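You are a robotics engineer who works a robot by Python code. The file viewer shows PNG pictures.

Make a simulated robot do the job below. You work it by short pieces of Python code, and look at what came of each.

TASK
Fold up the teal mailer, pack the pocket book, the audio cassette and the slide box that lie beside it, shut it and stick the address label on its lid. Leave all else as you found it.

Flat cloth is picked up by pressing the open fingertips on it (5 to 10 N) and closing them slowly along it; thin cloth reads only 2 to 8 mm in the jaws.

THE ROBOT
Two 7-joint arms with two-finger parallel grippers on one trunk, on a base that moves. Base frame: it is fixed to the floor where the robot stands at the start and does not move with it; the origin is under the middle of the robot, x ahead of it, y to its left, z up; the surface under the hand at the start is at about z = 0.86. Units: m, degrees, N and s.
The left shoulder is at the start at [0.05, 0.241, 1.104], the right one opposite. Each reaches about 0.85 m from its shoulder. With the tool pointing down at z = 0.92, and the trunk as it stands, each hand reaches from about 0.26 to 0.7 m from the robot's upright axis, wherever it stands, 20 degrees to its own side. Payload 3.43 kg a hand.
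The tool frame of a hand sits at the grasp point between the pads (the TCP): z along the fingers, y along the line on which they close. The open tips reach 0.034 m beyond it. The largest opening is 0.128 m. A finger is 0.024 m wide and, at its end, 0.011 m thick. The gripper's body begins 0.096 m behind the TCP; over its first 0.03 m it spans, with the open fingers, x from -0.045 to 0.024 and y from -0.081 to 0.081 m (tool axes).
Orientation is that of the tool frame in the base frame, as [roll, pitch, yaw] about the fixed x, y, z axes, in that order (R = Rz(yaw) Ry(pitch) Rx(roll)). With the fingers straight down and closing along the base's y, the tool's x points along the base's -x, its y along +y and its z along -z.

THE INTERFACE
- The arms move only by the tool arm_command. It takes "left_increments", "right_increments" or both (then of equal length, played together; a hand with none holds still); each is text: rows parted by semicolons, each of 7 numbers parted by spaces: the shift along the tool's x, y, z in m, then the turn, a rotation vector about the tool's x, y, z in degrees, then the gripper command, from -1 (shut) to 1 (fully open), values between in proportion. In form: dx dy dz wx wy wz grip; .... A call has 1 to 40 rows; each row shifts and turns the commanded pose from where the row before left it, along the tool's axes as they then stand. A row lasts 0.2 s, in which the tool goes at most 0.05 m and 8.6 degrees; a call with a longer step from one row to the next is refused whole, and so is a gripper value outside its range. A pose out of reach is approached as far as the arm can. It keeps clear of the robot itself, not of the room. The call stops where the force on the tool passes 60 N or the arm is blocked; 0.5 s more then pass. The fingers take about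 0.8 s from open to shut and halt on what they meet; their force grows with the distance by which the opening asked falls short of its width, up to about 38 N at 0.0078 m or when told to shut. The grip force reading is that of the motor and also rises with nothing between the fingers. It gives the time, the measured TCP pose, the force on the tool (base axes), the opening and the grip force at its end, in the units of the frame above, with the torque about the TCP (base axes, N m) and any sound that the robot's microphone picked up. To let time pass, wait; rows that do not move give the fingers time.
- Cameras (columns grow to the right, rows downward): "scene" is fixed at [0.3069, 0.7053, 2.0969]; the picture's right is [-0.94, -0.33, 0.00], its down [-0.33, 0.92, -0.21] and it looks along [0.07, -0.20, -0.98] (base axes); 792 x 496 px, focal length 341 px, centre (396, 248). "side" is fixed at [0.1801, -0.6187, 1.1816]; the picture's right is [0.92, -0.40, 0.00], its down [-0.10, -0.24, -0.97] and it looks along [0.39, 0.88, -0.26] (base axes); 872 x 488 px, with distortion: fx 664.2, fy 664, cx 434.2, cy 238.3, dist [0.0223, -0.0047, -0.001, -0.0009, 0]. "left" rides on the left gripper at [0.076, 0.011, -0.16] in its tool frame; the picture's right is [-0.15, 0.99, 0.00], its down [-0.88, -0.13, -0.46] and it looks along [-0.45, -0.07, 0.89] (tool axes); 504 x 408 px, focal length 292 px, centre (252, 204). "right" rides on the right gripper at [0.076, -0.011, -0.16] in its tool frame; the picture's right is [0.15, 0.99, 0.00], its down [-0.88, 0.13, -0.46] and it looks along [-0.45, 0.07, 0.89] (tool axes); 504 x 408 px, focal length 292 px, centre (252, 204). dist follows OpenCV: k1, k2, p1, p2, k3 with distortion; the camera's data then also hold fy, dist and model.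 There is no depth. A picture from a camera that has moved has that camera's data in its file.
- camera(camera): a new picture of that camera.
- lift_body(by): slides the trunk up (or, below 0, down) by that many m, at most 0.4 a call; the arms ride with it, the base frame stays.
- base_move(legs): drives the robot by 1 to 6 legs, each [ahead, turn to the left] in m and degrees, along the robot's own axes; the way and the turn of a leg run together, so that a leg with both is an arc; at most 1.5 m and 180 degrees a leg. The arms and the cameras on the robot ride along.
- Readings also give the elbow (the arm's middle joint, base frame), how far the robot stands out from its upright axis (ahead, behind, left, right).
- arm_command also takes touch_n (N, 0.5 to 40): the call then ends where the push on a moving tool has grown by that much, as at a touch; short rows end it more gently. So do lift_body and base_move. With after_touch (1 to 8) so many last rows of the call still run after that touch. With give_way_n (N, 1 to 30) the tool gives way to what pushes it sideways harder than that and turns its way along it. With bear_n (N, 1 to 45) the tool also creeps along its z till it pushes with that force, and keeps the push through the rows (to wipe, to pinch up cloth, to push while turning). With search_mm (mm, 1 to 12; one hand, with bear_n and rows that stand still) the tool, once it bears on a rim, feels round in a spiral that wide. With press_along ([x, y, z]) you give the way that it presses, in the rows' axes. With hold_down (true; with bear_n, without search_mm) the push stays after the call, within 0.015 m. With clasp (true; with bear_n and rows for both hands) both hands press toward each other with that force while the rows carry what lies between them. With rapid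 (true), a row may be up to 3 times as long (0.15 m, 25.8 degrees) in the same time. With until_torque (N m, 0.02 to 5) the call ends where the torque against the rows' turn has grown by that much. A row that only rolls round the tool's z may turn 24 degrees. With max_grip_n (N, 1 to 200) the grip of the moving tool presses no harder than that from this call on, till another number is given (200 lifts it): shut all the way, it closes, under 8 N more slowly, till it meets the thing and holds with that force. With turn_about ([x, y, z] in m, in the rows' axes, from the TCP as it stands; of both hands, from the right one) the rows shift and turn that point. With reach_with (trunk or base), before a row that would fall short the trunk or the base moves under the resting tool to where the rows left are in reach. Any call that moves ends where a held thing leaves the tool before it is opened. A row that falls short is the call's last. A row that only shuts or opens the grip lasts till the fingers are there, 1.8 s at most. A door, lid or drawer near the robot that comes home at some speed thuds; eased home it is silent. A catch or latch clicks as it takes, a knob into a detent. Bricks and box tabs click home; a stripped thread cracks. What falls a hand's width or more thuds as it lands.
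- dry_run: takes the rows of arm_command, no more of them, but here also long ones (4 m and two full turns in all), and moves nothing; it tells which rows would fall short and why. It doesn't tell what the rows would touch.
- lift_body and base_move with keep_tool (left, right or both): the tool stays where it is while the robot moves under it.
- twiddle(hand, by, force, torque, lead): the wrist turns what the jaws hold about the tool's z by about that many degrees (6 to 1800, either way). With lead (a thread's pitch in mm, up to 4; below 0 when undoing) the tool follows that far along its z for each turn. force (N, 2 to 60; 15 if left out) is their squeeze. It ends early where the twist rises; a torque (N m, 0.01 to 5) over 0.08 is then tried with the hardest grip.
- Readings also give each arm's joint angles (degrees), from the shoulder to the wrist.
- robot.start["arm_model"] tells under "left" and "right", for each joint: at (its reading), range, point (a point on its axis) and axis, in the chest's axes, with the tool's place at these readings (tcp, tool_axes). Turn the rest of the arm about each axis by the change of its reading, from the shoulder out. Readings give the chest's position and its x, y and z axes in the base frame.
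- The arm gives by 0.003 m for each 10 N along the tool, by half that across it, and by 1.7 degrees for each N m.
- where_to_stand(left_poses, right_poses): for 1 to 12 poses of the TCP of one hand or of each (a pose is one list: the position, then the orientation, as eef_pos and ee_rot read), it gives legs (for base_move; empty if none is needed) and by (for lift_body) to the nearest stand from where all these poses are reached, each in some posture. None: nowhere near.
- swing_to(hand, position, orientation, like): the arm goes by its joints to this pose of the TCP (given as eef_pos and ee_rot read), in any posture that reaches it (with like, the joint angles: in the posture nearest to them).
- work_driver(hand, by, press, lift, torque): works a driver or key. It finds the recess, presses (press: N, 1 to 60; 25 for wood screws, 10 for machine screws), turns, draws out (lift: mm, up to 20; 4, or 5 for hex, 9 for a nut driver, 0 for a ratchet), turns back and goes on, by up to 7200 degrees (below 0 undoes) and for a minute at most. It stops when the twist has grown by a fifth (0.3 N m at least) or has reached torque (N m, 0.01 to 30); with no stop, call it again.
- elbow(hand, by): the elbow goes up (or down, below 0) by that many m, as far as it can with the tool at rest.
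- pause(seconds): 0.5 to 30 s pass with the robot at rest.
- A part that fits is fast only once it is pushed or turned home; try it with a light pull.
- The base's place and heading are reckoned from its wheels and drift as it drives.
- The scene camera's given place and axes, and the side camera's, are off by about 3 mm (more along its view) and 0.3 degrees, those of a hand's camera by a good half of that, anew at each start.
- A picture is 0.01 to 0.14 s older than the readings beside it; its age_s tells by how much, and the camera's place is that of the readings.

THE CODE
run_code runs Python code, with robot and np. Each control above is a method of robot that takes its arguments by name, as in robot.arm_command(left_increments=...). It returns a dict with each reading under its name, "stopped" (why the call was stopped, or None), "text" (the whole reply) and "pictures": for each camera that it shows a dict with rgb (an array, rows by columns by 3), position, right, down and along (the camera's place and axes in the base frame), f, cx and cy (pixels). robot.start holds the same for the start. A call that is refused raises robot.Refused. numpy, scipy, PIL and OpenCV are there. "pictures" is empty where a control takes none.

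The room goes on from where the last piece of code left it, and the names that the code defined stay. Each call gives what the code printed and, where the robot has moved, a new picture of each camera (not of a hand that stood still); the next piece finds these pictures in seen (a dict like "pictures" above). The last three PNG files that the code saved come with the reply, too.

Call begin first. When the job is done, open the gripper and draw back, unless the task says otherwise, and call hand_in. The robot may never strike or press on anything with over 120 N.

Request:
begin()

```text
The code runs in /workdir/runs/start0.
time: 0.0
left_eef_pos: [0.314, 0.4318, 1.1231]
left_ee_rot: [180.0, 0.0, -179.9]
left_force: [0.2, -0.2, 0.0]
left_torque: [0.02, -0.01, 0.05]
left_gripper_width: 0.128
left_finger_force: 0.2
left_joint angles: [12.4, 122.5, 10.9, 102.6, 127.6, -104.0, 17.0]
left_elbow: [0.0318, 0.5033, 1.2745]
right_eef_pos: [0.4397, 0.023, 1.0873]
right_ee_rot: [-179.9, 0.0, -180.0]
right_force: [-1.9, 0.9, 0.3]
right_torque: [0.01, 0.02, 0.01]
right_gripper_width: 0.1279
right_finger_force: 0.1
right_joint angles: [112.2, 3.8, -79.2, 71.3, -72.1, 107.9, -107.5]
right_elbow: [0.3382, -0.24, 1.2233]
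trunk travel left (down, up): [-0.275, 0.126]
robot x, y, heading: [-0.0022, 0.0004, -0.0]
stands out: [0.485, 0.28, 0.57, 0.306]
chest position: [-0.0011, -0.0003, 1.1021]
chest axes: [[1.0, 0.0, 0.0], [0.0, 1.0, 0.0], [0.0, 0.0, 1.0]]
at 0 s; pictures: scene, right, left, side
```

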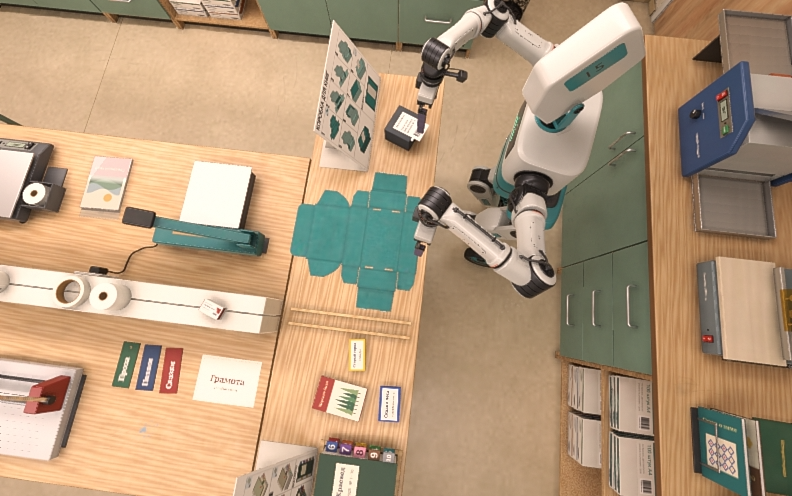

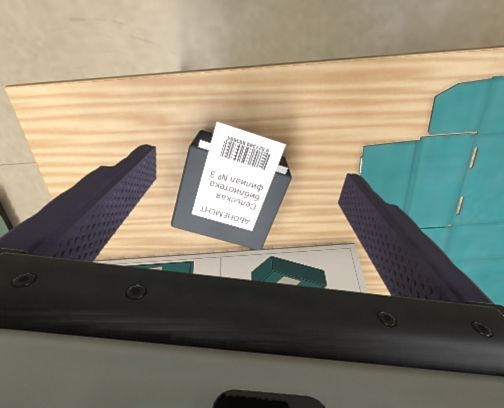

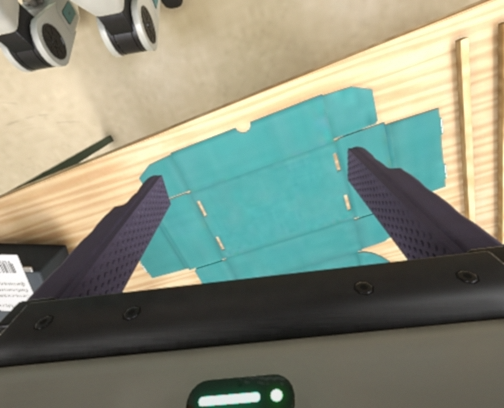

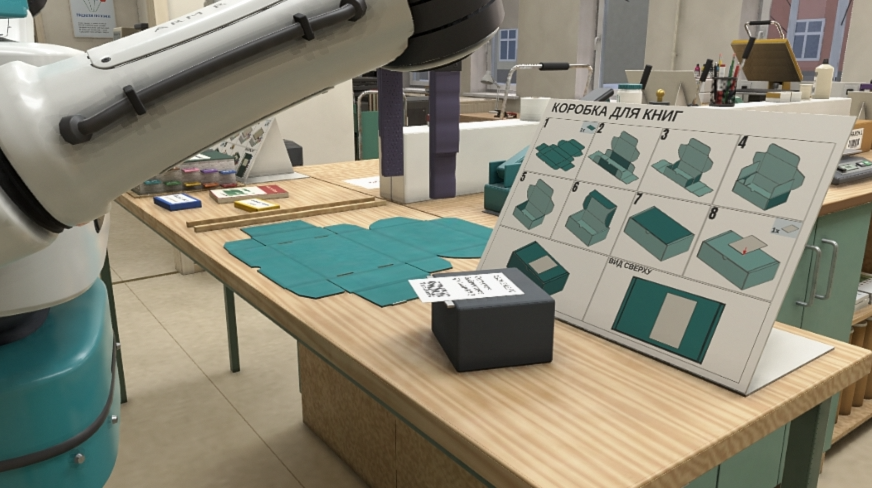

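```python
import cv2, json
from PIL import Image
print(robot.start.keys())
P=robot.start['pictures']
for k,v in P.items():
    print(k,{a:(b if a!='rgb' else b.shape) for a,b in v.items()})
def crop(img,x0,y0,x1,y1,s,name):
    c=img[y0:y1,x0:x1]
    c=cv2.resize(c,None,fx=s,fy=s,interpolation=cv2.INTER_CUBIC)
    Image.fromarray(c).save(name)
crop(P['side']['rgb'],470,90,872,400,3.5,'a.png')
crop(P['scene']['rgb'],270,150,450,330,6,'b.png')
crop(P['scene']['rgb'],270,290,450,470,6,'c.png')
print(json.dumps(robot.start['arm_model'],default=lambda o:o.tolist()))
```

```text
dict_keys(['stopped', 'text', 'time', 'left_eef_pos', 'left_ee_rot', 'left_force', 'left_torque', 'left_gripper_width', 'left_finger_force', 'left_joint angles', 'left_elbow', 'right_eef_pos', 'right_ee_rot', 'right_force', 'right_torque', 'right_gripper_width', 'right_finger_force', 'right_joint angles', 'right_elbow', 'trunk travel left (down, up)', 'robot x, y, heading', 'stands out', 'chest position', 'chest axes', 'pictures', 'arm_model'])
scene {'position': array([0.3069, 0.7053, 2.0969]), 'right': array([-0.9422, -0.3349,  0.    ]), 'down': array([-0.3275,  0.9212, -0.2101]), 'along': array([ 0.0704, -0.198 , -0.9777]), 'f': 341.2, 'cx': 396.0, 'cy': 248.0, 'age_s': 0.106, 'rgb': (496, 792, 3)}
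right {'position': array([0.3644, 0.0117, 1.2455]), 'right': array([-1.461e-01,  9.893e-01,  7.000e-04]), 'down': array([0.8806, 0.1297, 0.4557]), 'along': array([ 0.4507,  0.0672, -0.8901]), 'f': 292.2, 'cx': 252.0, 'cy': 204.0, 'age_s': 0.124, 'rgb': (408, 504, 3)}
left {'position': array([0.235 , 0.4431, 1.2847]), 'right': array([ 1.450e-01,  9.894e-01, -5.000e-04]), 'down': array([ 0.8801, -0.1288,  0.457 ]), 'along': array([ 0.4521, -0.0667, -0.8895]), 'f': 292.2, 'cx': 252.0, 'cy': 204.0, 'age_s': 0.112, 'rgb': (408, 504, 3)}
side {'position': array([ 0.1801, -0.6187,  1.1816]), 'right': array([ 0.9163, -0.4006,  0.    ]), 'down': array([-0.1042, -0.2383, -0.9656]), 'along': array([ 0.3868,  0.8847, -0.2601]), 'f': 664.2, 'cx': 434.2, 'cy': 238.3, 'fy': 664.0, 'dist': array([ 0.0223, -0.0047, -0.001 , -0.0009,  0.    ]), 'model': 'radial', 'age_s': 0.123, 'rgb': (488, 872, 3)}
{"left": {"at": [12.41, 122.49, 10.9, 102.55, 127.55, -104.05, 17.03], "range": [[-66.0, 170.0], [-23.0, 147.0], [-147.0, 147.0], [2.0, 144.0], [-164.0, 164.0], [-115.0, 115.0], [-172.0, 172.0]], "point": [[0.05, 0.1767, 0.0], [0.05, 0.2411, 0.0], [0.0393, 0.3196, 0.0488], [0.0327, 0.5006, 0.17], [0.1235, 0.4895, 0.2052], [0.3128, 0.4319, 0.255], [0.3129, 0.4319, 0.2]], "axis": [[0.0, -1.0, 0.0], [0.9766, 0.0, 0.2149], [0.1154, -0.8435, -0.5246], [0.3626, 0.5275, -0.7683], [-0.9278, 0.2825, -0.2439], [-0.291, -0.9567, -0.0008], [-0.0015, -0.0004, 1.0]], "slides": [false, false, false, false, false, false, false], "tcp": [0.3131, 0.432, 0.019], "tool_axes": [[-1.0, -0.0019, -0.0015], [-0.0019, 1.0, 0.0004], [0.0015, 0.0004, -1.0]]}, "right": {"at": [112.19, 3.78, -79.22, 71.27, -72.06, 107.93, -107.51], "range": [[-66.0, 170.0], [-23.0, 147.0], [-147.0, 147.0], [2.0, 144.0], [-164.0, 164.0], [-115.0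, 115.0], [-172.0, 172.0]], "point": [[0.05, -0.1768, 0.0], [0.05, -0.2412, 0.0], [0.1359, -0.2473, 0.035], [0.3362, -0.242, 0.1208], [0.3813, -0.1624, 0.1562], [0.4398, 0.0226, 0.2191], [0.4398, 0.0226, 0.1641]], "axis": [[0.0, -1.0, 0.0], [0.3776, 0.0, -0.926], [0.9239, -0.0659, 0.3768], [-0.3824, -0.1866, 0.905], [0.2866, 0.9071, 0.3081], [-0.9535, 0.3014, -0.0004], [0.0005, 0.0002, -1.0]], "slides": [false, false, false, false, false, false, false], "tcp": [0.4399, 0.0227, -0.0169], "tool_axes": [[-1.0, 0.0006, -0.0005], [0.0006, 1.0, 0.0002], [0.0005, 0.0002, -1.0]]}}
at 0 s; pictures: a.png, b.png, c.png
```

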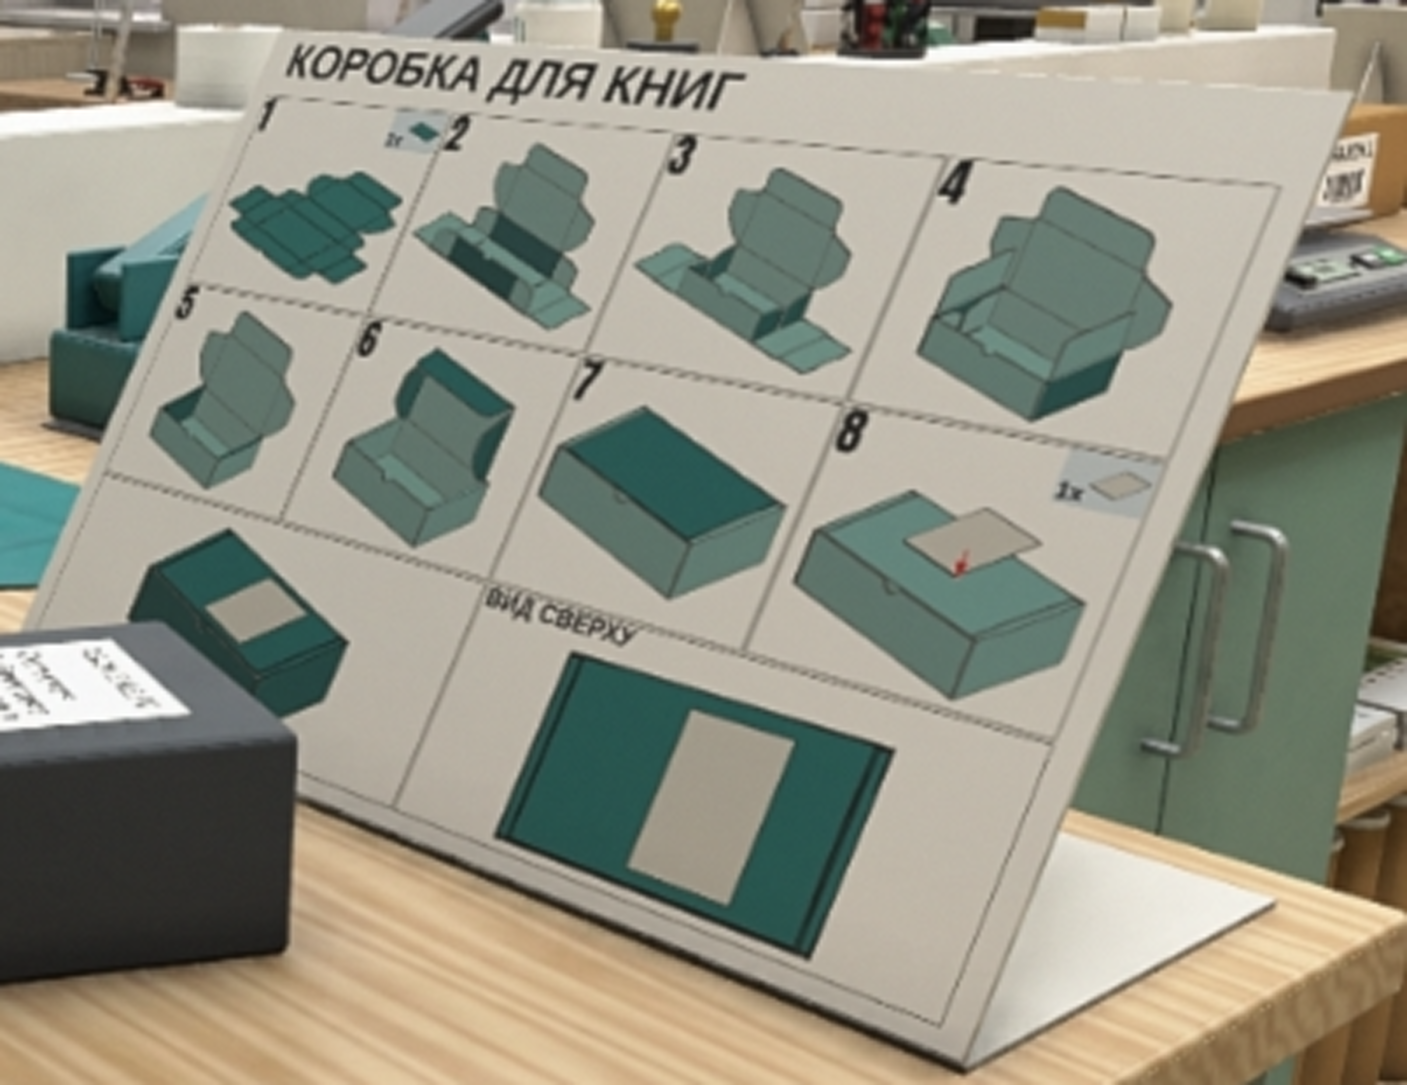

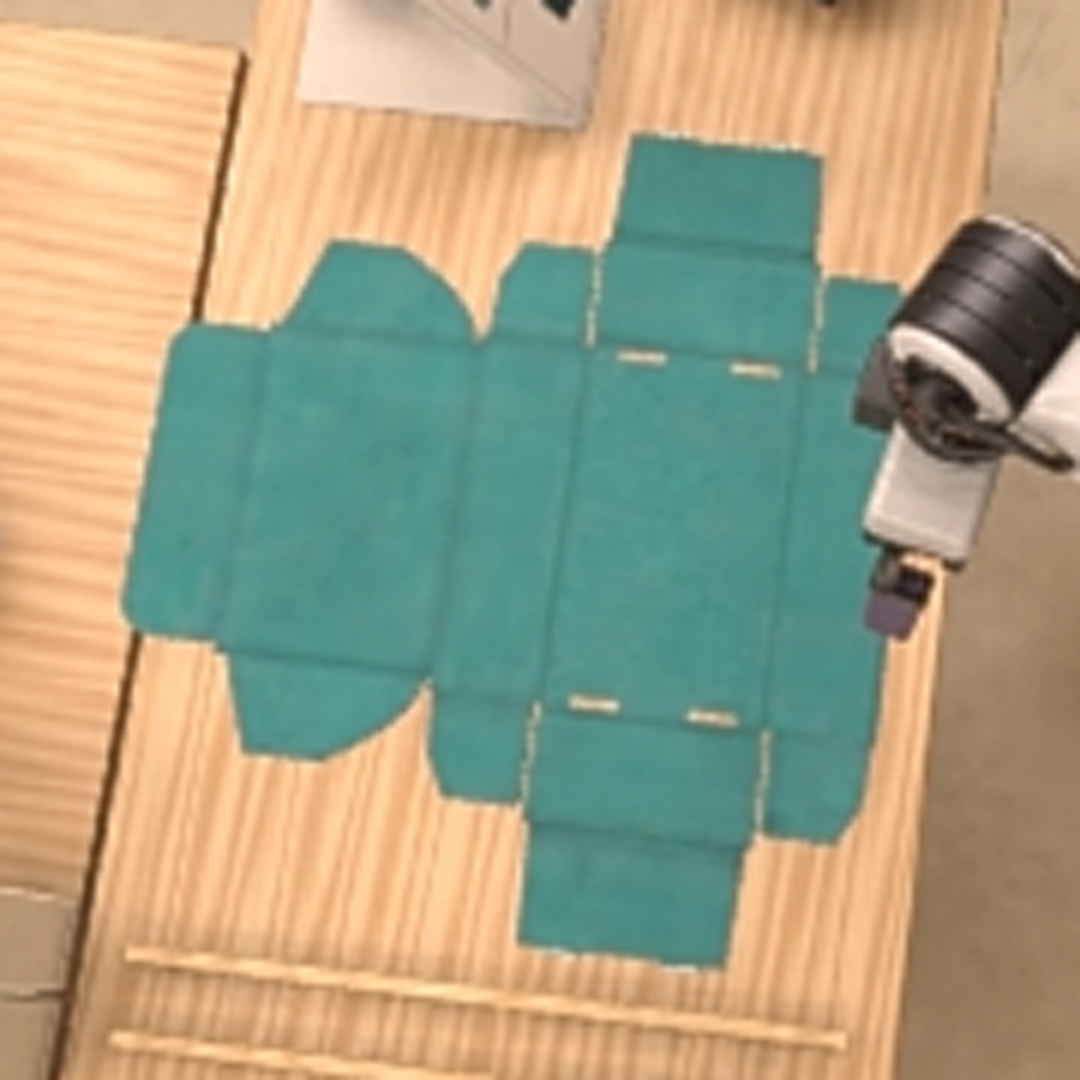

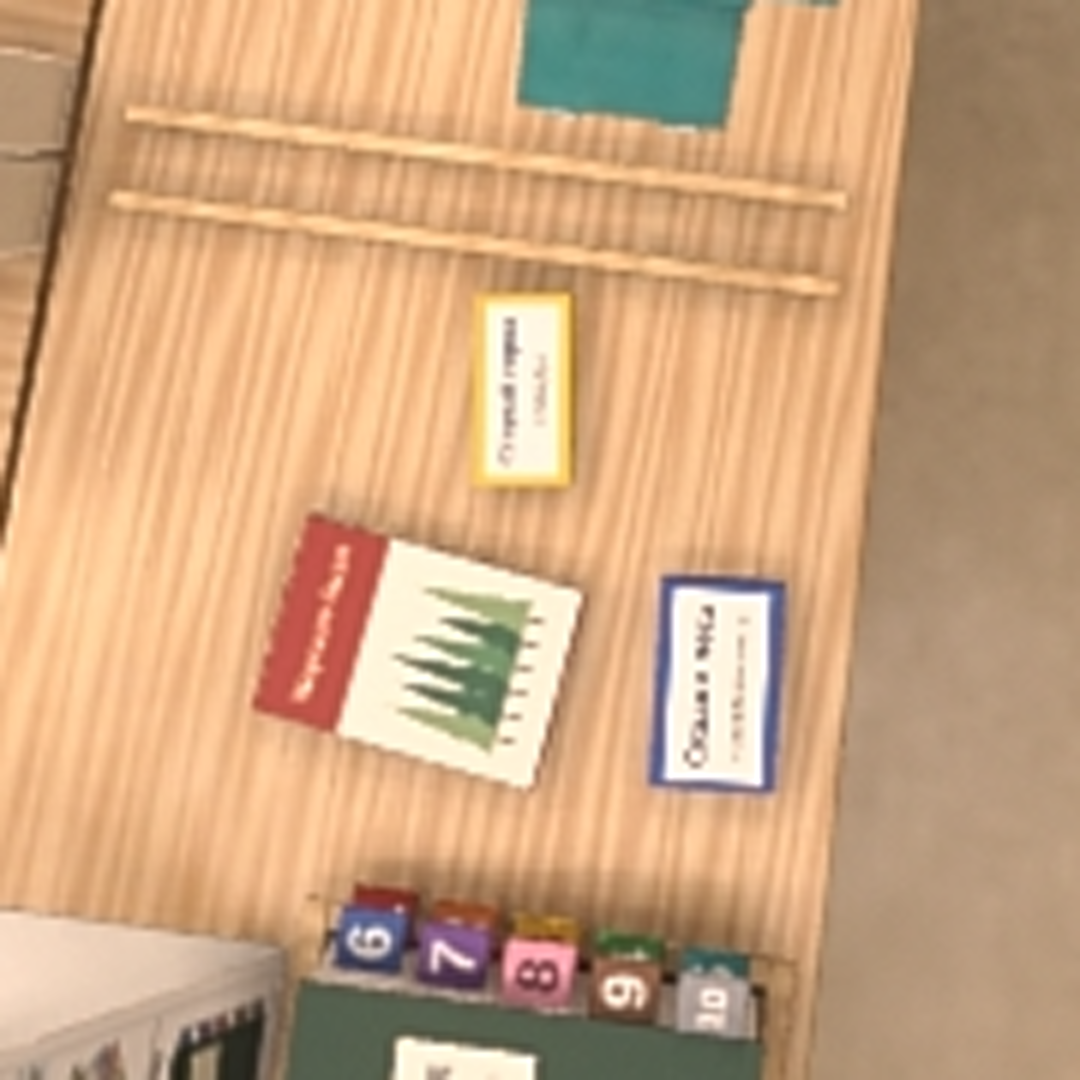

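```python
from scipy.spatial.transform import Rotation as Rot
def proj(c,pts):
    pts=np.asarray(pts,float); d=pts-c['position']
    x=d@c['right']; y=d@c['down']; z=d@c['along']
    x=x/z; y=y/z
    if 'dist' in c:
        k1,k2,p1,p2,k3=c['dist']; r2=x*x+y*y
        rad=1+k1*r2+k2*r2**2+k3*r2**3
        x,y=x*rad+2*p1*x*y+p2*(r2+2*x*x), y*rad+p1*(r2+2*y*y)+2*p2*x*y
    return np.stack([c['cx']+c['f']*x,c['cy']+c.get('fy',c['f'])*y],-1)
def ray(c,u,v):
    x=(u-c['cx'])/c['f']; y=(v-c['cy'])/c.get('fy',c['f'])
    if 'dist' in c:
        K=np.array([[c['f'],0,c['cx']],[0,c['fy'],c['cy']],[0,0,1]])
        x,y=cv2.undistortPoints(np.array([[[u,v]]],float),K,np.array(c['dist']))[0,0]
    d=c['along']+x*c['right']+y*c['down']
    return d/np.linalg.norm(d)
def bp(c,u,v,z=0.86):
    d=ray(c,u,v); t=(z-c['position'][2])/d[2]
    return c['position']+t*d
def ortho(c,x0,x1,y0,y1,z=0.86,ppm=1500,name=None,grid=0.05):
    # image: up = +x, left = +y
    H=int((x1-x0)*ppm); W=int((y1-y0)*ppm)
    X=x1-(np.arange(H)+0.5)/ppm; Y=y1-(np.arange(W)+0.5)/ppm
    XX,YY=np.meshgrid(X,Y,indexing='ij')
    uv=proj(c,np.stack([XX,YY,np.full_like(XX,z)],-1)).astype(np.float32)
    im=cv2.remap(c['rgb'],uv[...,0]-0.5,uv[...,1]-0.5,cv2.INTER_CUBIC)
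    if grid:
        for x in np.arange(np.ceil(x0/grid)*grid,x1,grid):
            r=int((x1-x)*ppm); cv2.line(im,(0,r),(12,r),(255,0,0),1); cv2.putText(im,'%.2f'%x,(14,r+4),0,0.4,(255,0,0),1)
        for y in np.arange(np.ceil(y0/grid)*grid,y1,grid):
            q=int((y1-y)*ppm); cv2.line(im,(q,0),(q,12),(255,0,0),1); cv2.putText(im,'%.2f'%y,(q-14,24),0,0.4,(255,0,0),1)
            for x in np.arange(np.ceil(x0/grid)*grid,x1,grid):
                r=int((x1-x)*ppm); cv2.circle(im,(q,r),1,(255,0,0),-1)
    if name: Image.fromarray(im).save(name)
    return im
ortho(P['scene'],0.0,1.0,-0.3,1.25,ppm=950,name='a.png',grid=0.1);
ortho(P['scene'],0.2,0.9,0.1,0.85,ppm=1500,name='b.png');
ortho(P['left'],0.2,0.9,0.1,0.85,ppm=1500,name='c.png');
```

```text
at 0 s; pictures: a.png, b.png, c.png
```

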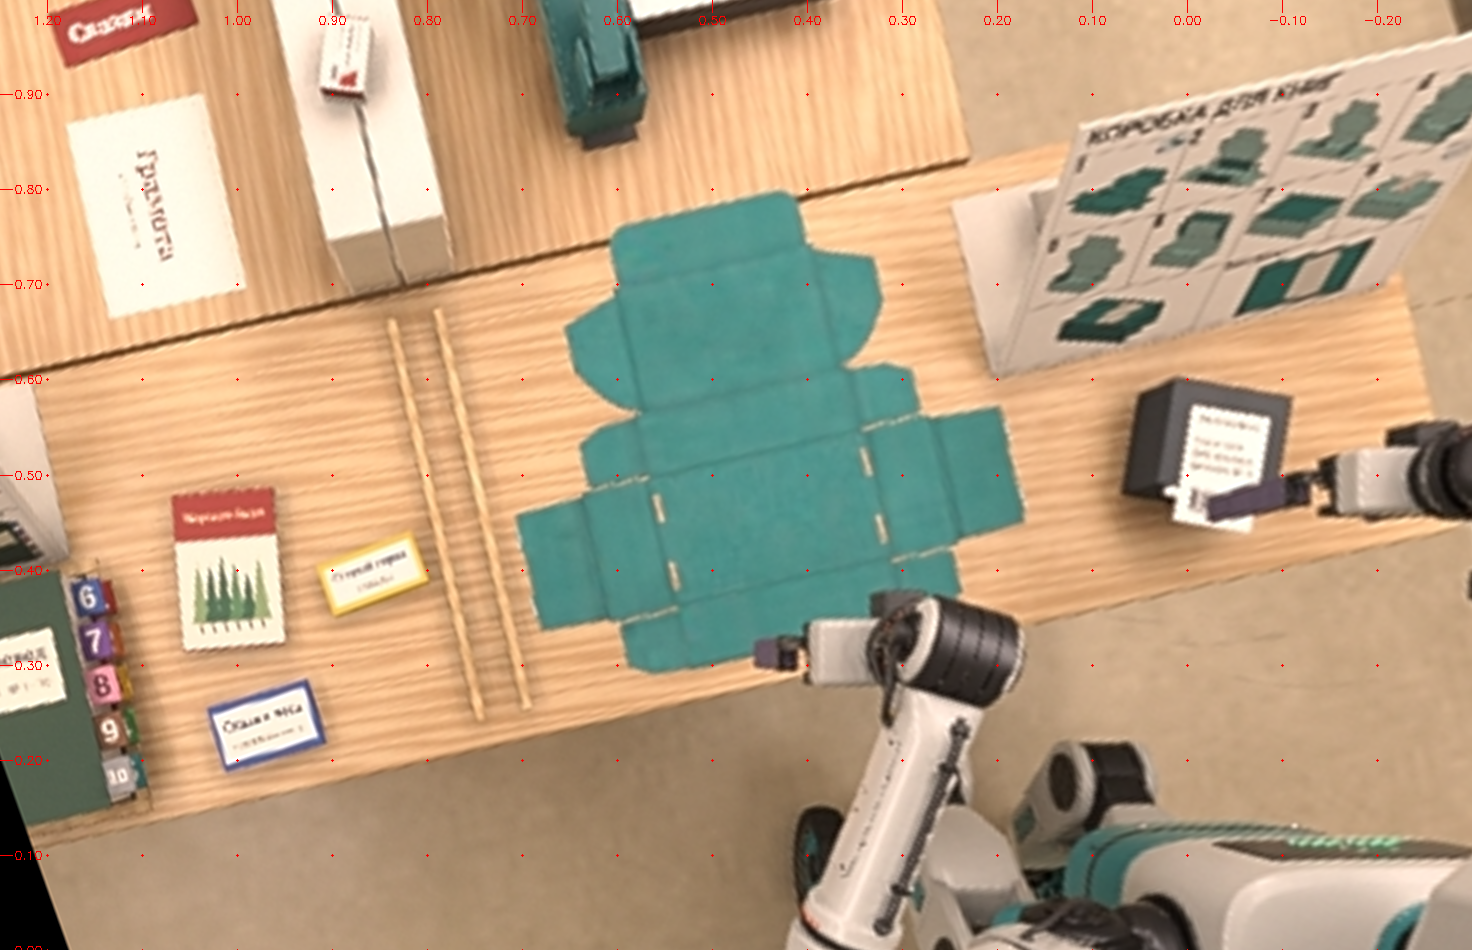

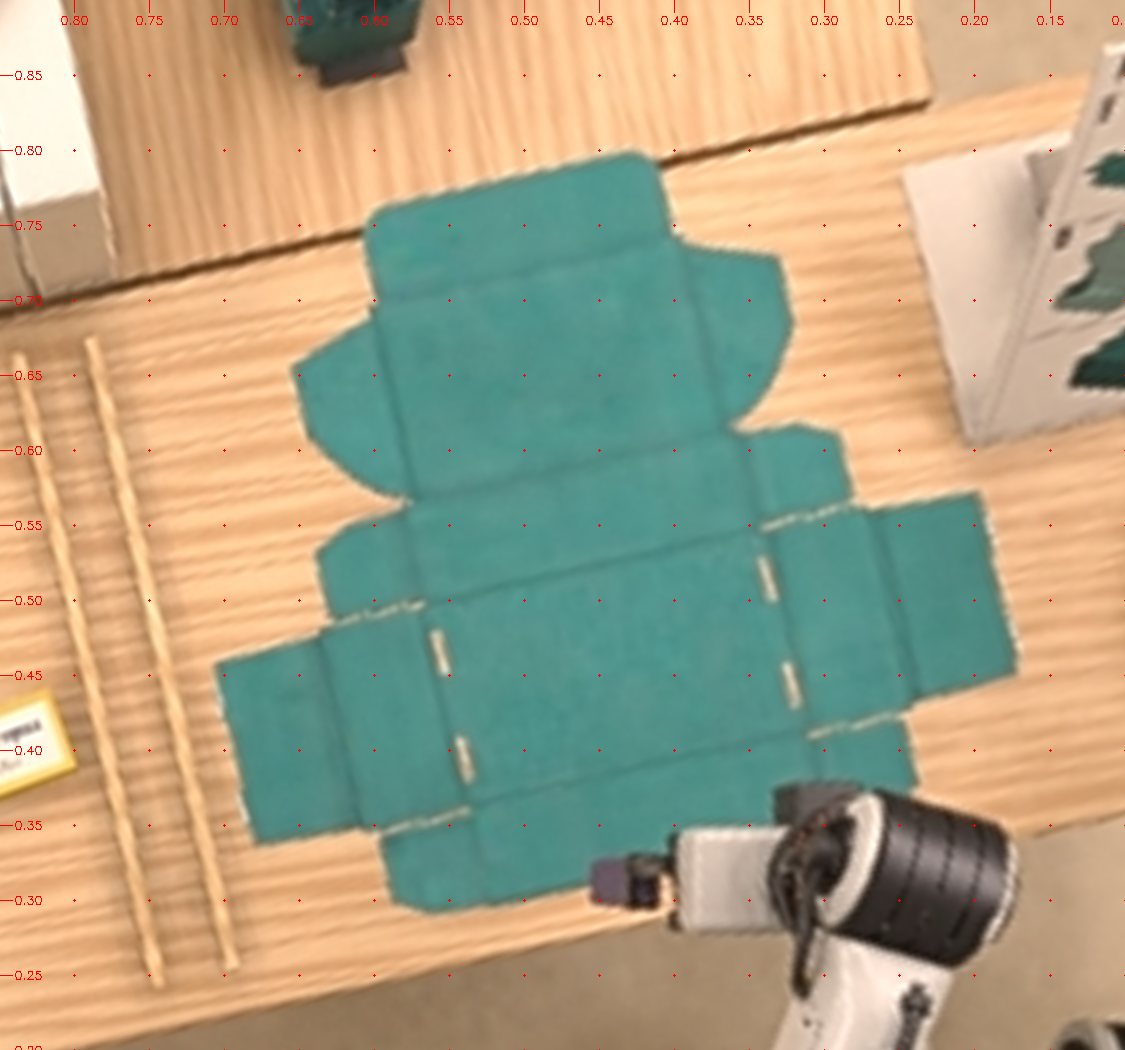

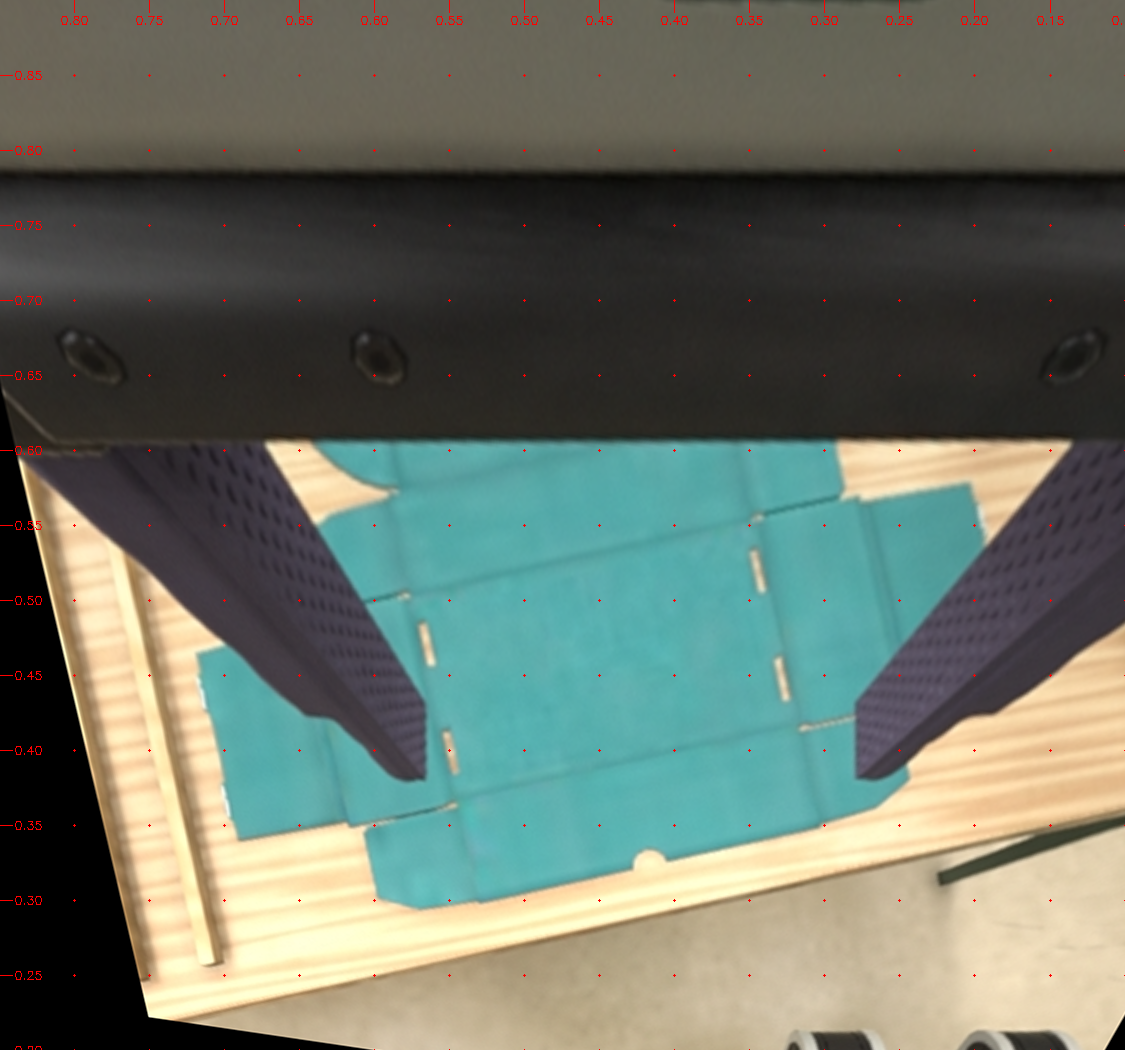

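```python
s=P['scene']
th=np.radians(12); n=np.array([np.cos(th),np.sin(th),0]); t=np.array([-np.sin(th),np.cos(th),0])
for nm,u,v,z in [('cab floor',561,290,0),('cab floor',556,480,0),('ctr top',647,200,0.9),('ctr top',653,450,0.9),('ctr top',645,40,.9),('edge',441,90,.86),('edge',420,330,.86),('edge',407,440,.86),('wheel',478,258,0.1),('wheel',480,185,0.1),('far cab',400,50,0)]:
    p=bp(s,u,v,z); print(nm,p.round(3),(p@n).round(3),(p@t).round(3))
crop(P['side']['rgb'],170,180,530,330,4,'a.png')
crop(P['scene']['rgb'],400,0,700,330,3.5,'b.png')
crop(P['side']['rgb'],110,150,400,240,5,'c.png')
```

```text
cab floor [-0.582  0.19   0.   ] -0.53 0.307
cab floor [-0.805  1.213  0.   ] -0.535 1.354
ctr top [-0.421 -0.019  0.9  ] -0.416 0.069
ctr top [-0.598  0.809  0.9  ] -0.417 0.915
ctr top [-0.281 -0.709  0.9  ] -0.423 -0.635
edge [ 0.444 -0.234  0.86 ] 0.386 -0.321
edge [0.217 0.705 0.86 ] 0.359 0.645
edge [0.144 1.055 0.86 ] 0.36 1.002
wheel [-0.029  0.195  0.1  ] 0.012 0.197
wheel [ 0.092 -0.253  0.1  ] 0.037 -0.267
far cab [ 0.918 -1.099  0.   ] 0.669 -1.266
at 0 s; pictures: a.png, b.png, c.png
```

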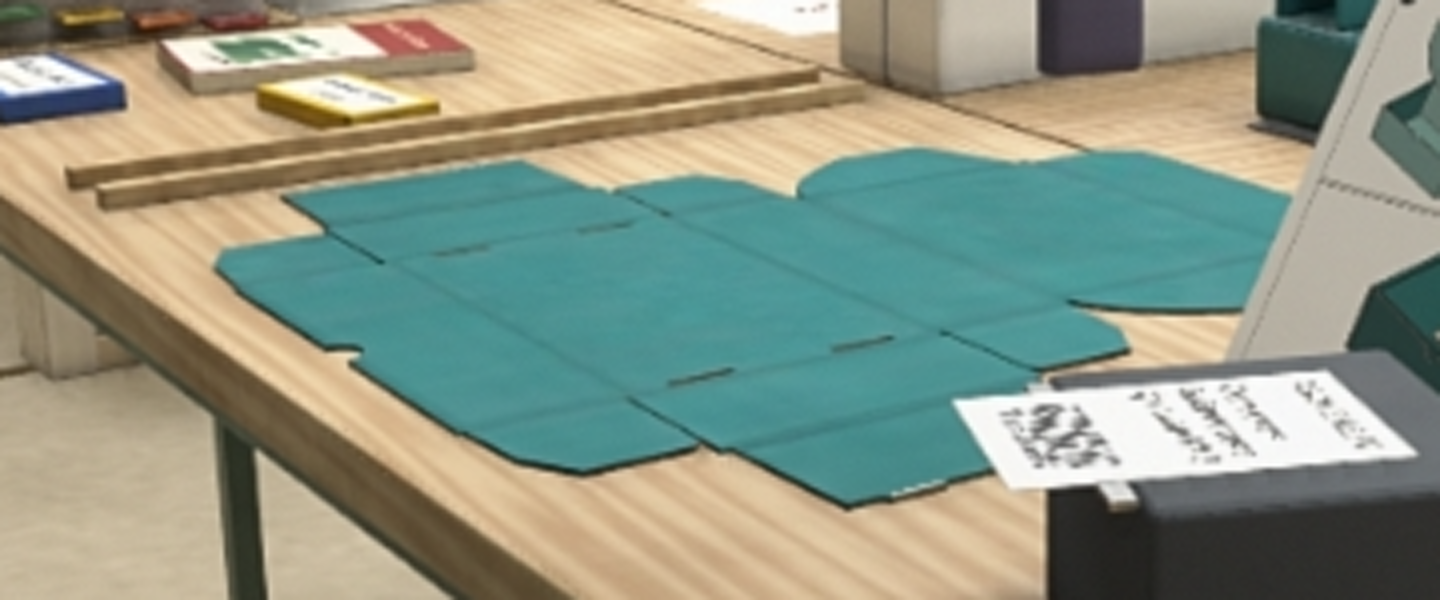

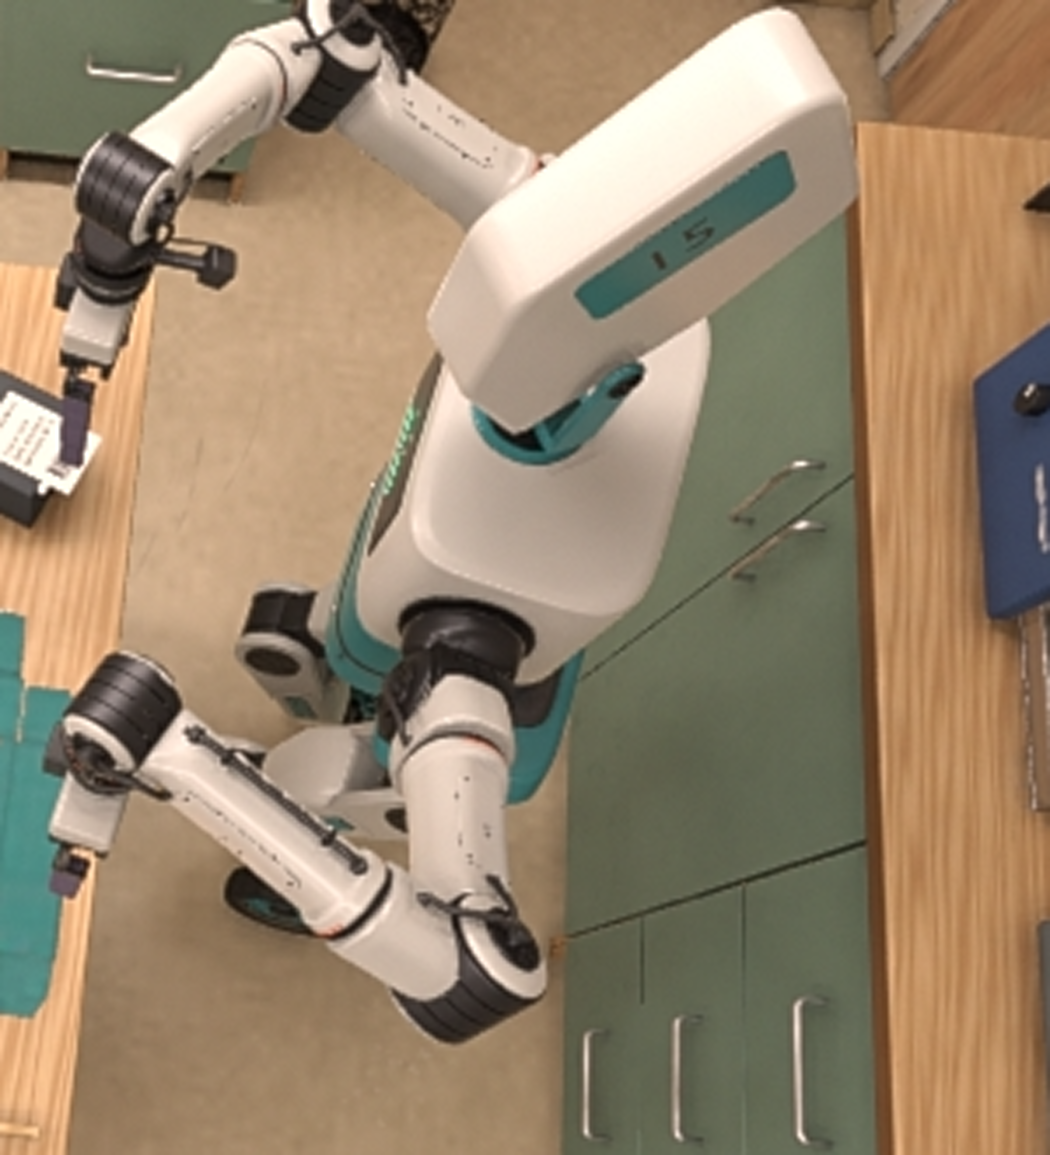

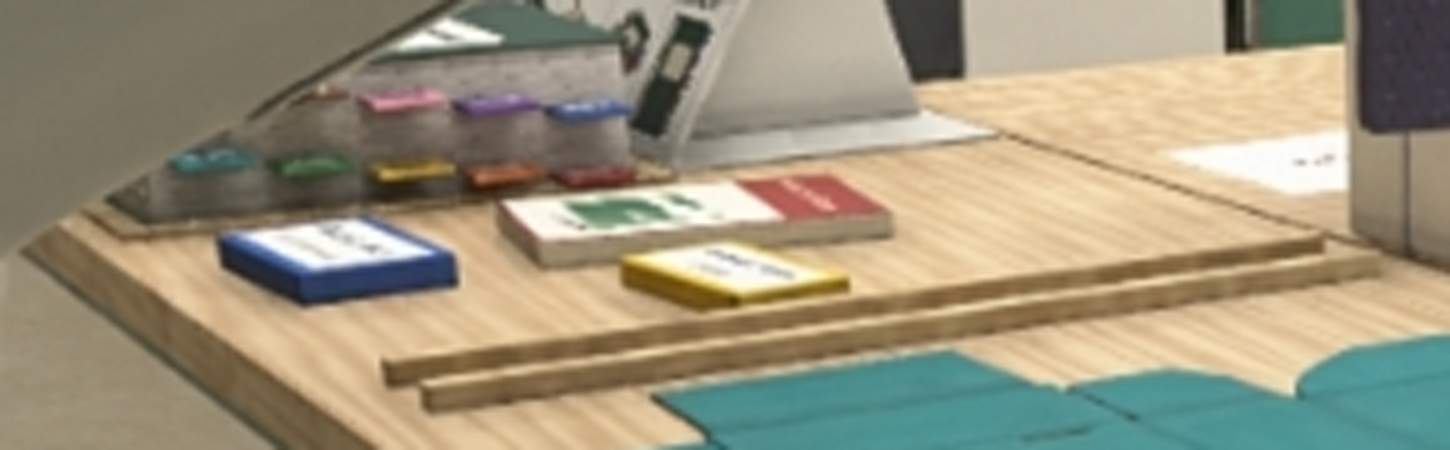

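```python
S=dict(robot.start)
def upd(r):
    global S
    for k,v in r.items():
        if k!='pictures': S[k]=v
    return r
def show(r=None):
    r=r or S
    print('t',S['time'],'stopped',r.get('stopped'))
    for h in ('left','right'):
        print(' ',h,np.round(S[h+'_eef_pos'],4),np.round(S[h+'_ee_rot'],1),'F',np.round(S[h+'_force'],1),'w',S[h+'_gripper_width'],'J',np.round(S[h+'_joint angles']))
r=upd(robot.lift_body(by=0.09)); show(r)
r=upd(robot.base_move(legs=[[0,-40]])); print(r['text'])
```

```text
t 1.7 stopped None
  left [0.3123 0.4317 1.211 ] [ 180.     0.  -179.9] F [ 0.1 -0.7  0.4] w 0.128 J [  12.  122.   11.  103.  127. -104.   17.]
  right [0.4399 0.0218 1.1759] [-179.9    0.  -180. ] F [0.2 0.4 0.9] w 0.1279 J [ 112.    4.  -79.   71.  -72.  108. -107.]
time: 4.3
left_eef_pos: [0.5147, 0.1353, 1.2113]
left_ee_rot: [-180.0, 0.1, 140.8]
left_force: [-0.2, 1.1, 0.4]
left_torque: [-0.03, -0.01, 0.0]
left_gripper_width: 0.128
left_finger_force: 0.0
left_joint angles: [12.4, 122.4, 11.0, 102.6, 127.5, -104.1, 17.1]
left_elbow: [0.3406, 0.3669, 1.3647]
right_eef_pos: [0.3552, -0.2619, 1.1763]
right_ee_rot: [180.0, 0.0, 140.6]
right_force: [-0.5, -0.3, -0.3]
right_torque: [0.02, -0.01, 0.02]
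right_gripper_width: 0.1279
right_finger_force: 0.1
right_joint angles: [112.1, 3.7, -79.0, 71.2, -72.3, 108.1, -107.5]
right_elbow: [0.1056, -0.4005, 1.3177]
trunk travel left (down, up): [-0.365, 0.036]
robot x, y, heading: [0.0028, 0.0001, -39.3]
stands out: [0.485, 0.28, 0.57, 0.306]
chest position: [0.0006, 0.0, 1.194]
chest axes: [[0.7736, -0.6337, -0.0001], [0.6337, 0.7736, 0.0001], [0.0, -0.0002, 1.0]]
at 4 s; pictures: scene, right, left, side
```

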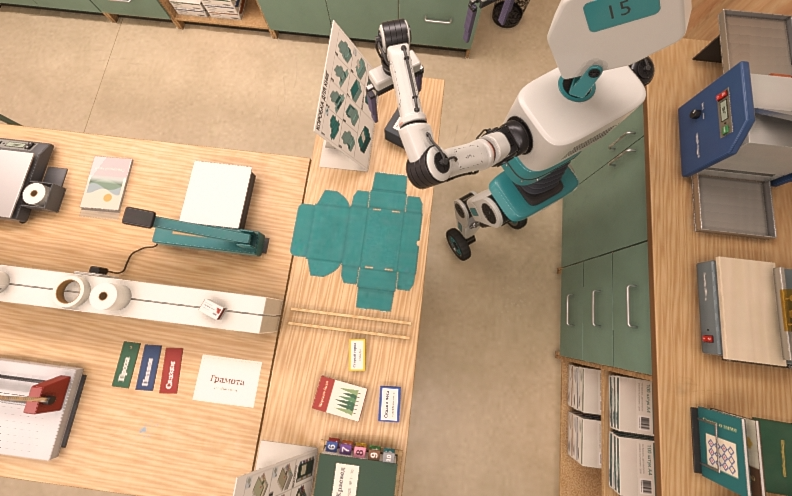

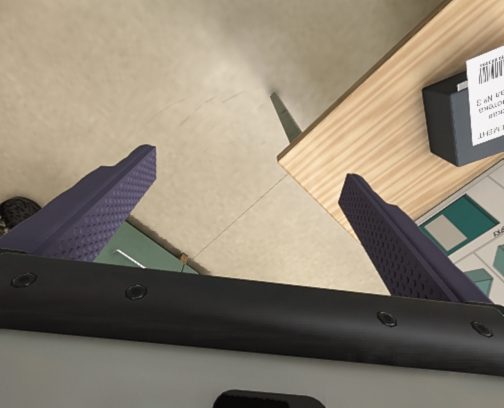

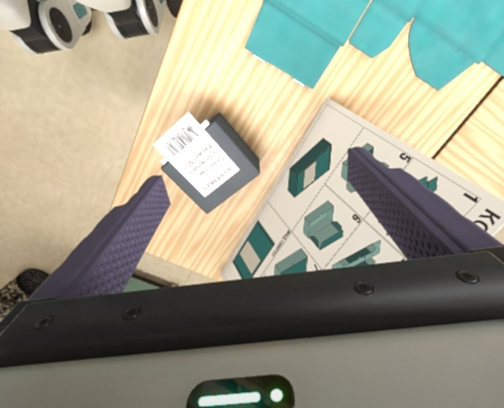

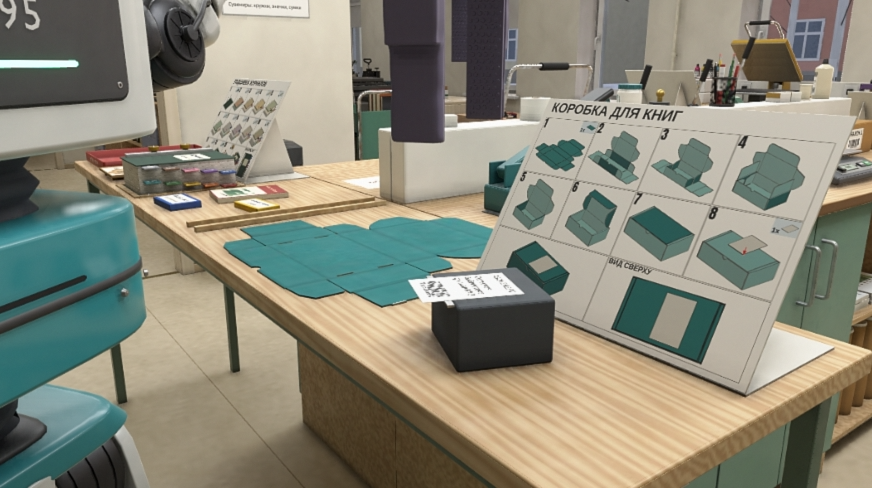

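```python
P1=dict(seen)
r=upd(robot.base_move(legs=[[0,-38.7],[-0.345,0]])); show(r); print(S['robot x, y, heading'])
h=S['robot x, y, heading'][2]
if not r['stopped']:
    r=upd(robot.base_move(legs=[[0,12-h]])); show(r); print(S['robot x, y, heading'])
```

```text
t 8.4 stopped None
  left [0.4173 0.1139 1.2121] [-180.     0.   104.1] F [-0.4 -0.3  0.9] w 0.128 J [  12.  122.   11.  103.  128. -104.   17.]
  right [ 0.0512 -0.1088  1.1756] [180.    0.  103.8] F [ 1.4 -0.2 -0.1] w 0.1279 J [ 112.    4.  -79.   71.  -72.  108. -108.]
[-0.0745, 0.3159, -76.0]
t 12.7 stopped None
  left [0.1648 0.7897 1.2132] [ 180.     0.2 -171. ] F [ 0.1  0.  -0.3] w 0.128 J [  13.  122.   11.  103.  127. -104.   17.]
  right [0.355  0.4061 1.1776] [ 180.     0.  -171.2] F [-0.1  0.   0.2] w 0.1279 J [ 112.    4.  -79.   71.  -72.  108. -108.]
[-0.0801, 0.3153, 9.2]
at 13 s; pictures: scene, right, left, side
```

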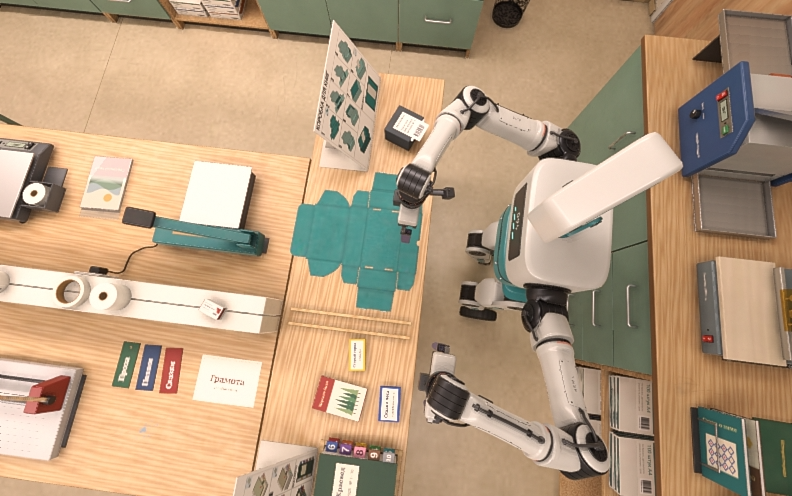

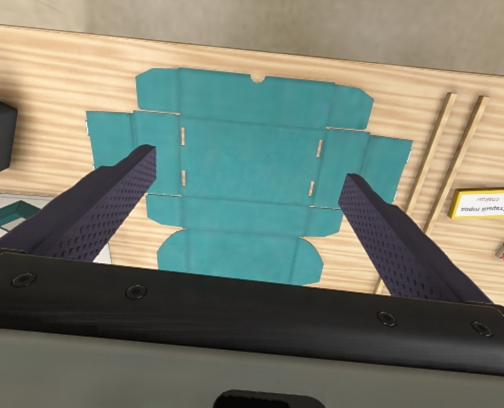

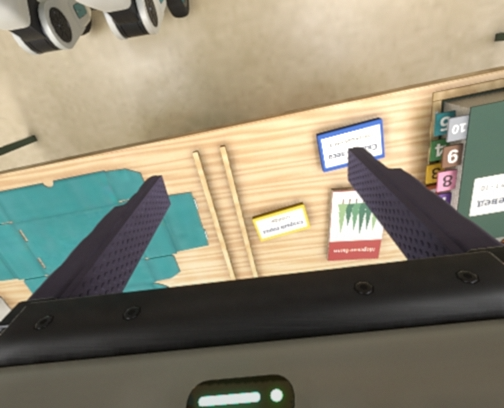

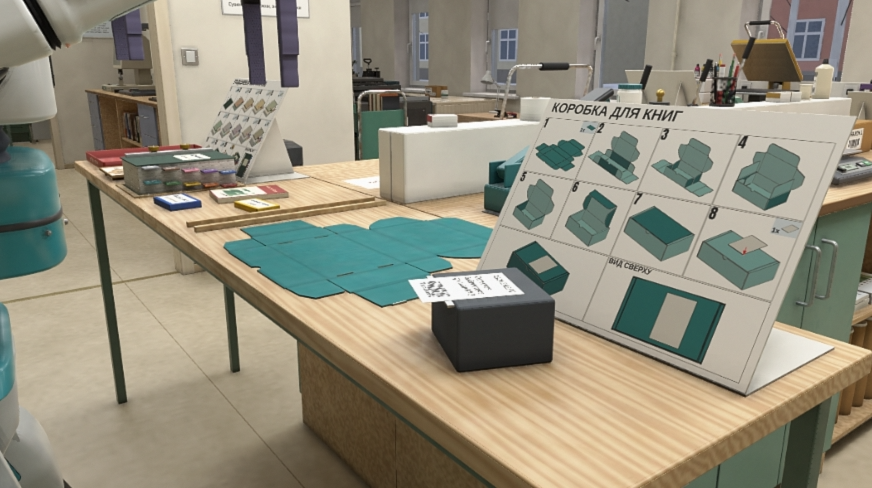

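```python
P2=dict(seen)
r=upd(robot.base_move(legs=[[0.06,3]])); show(r); print(S['robot x, y, heading'])
c=robot.camera(camera='right')['pictures']['right']
ortho(c,0.2,0.9,0.1,0.85,ppm=1500,name='a.png');
ortho(P1['scene'],0.2,0.9,0.1,0.85,ppm=1500,name='b.png');
```

```text
t 13.9 stopped None
  left [0.1984 0.8127 1.2123] [ 180.     0.  -168.1] F [-0.4 -0.5  0.2] w 0.128 J [  13.  122.   11.  103.  127. -104.   17.]
  right [0.408  0.4383 1.1776] [-1.800e+02 -1.000e-01 -1.682e+02] F [ 0.  -1.  -0.2] w 0.1279 J [ 112.    4.  -79.   71.  -72.  108. -108.]
[-0.0186, 0.3247, 11.5]
at 14 s; pictures: scene, right, left, side, a.png, b.png
```

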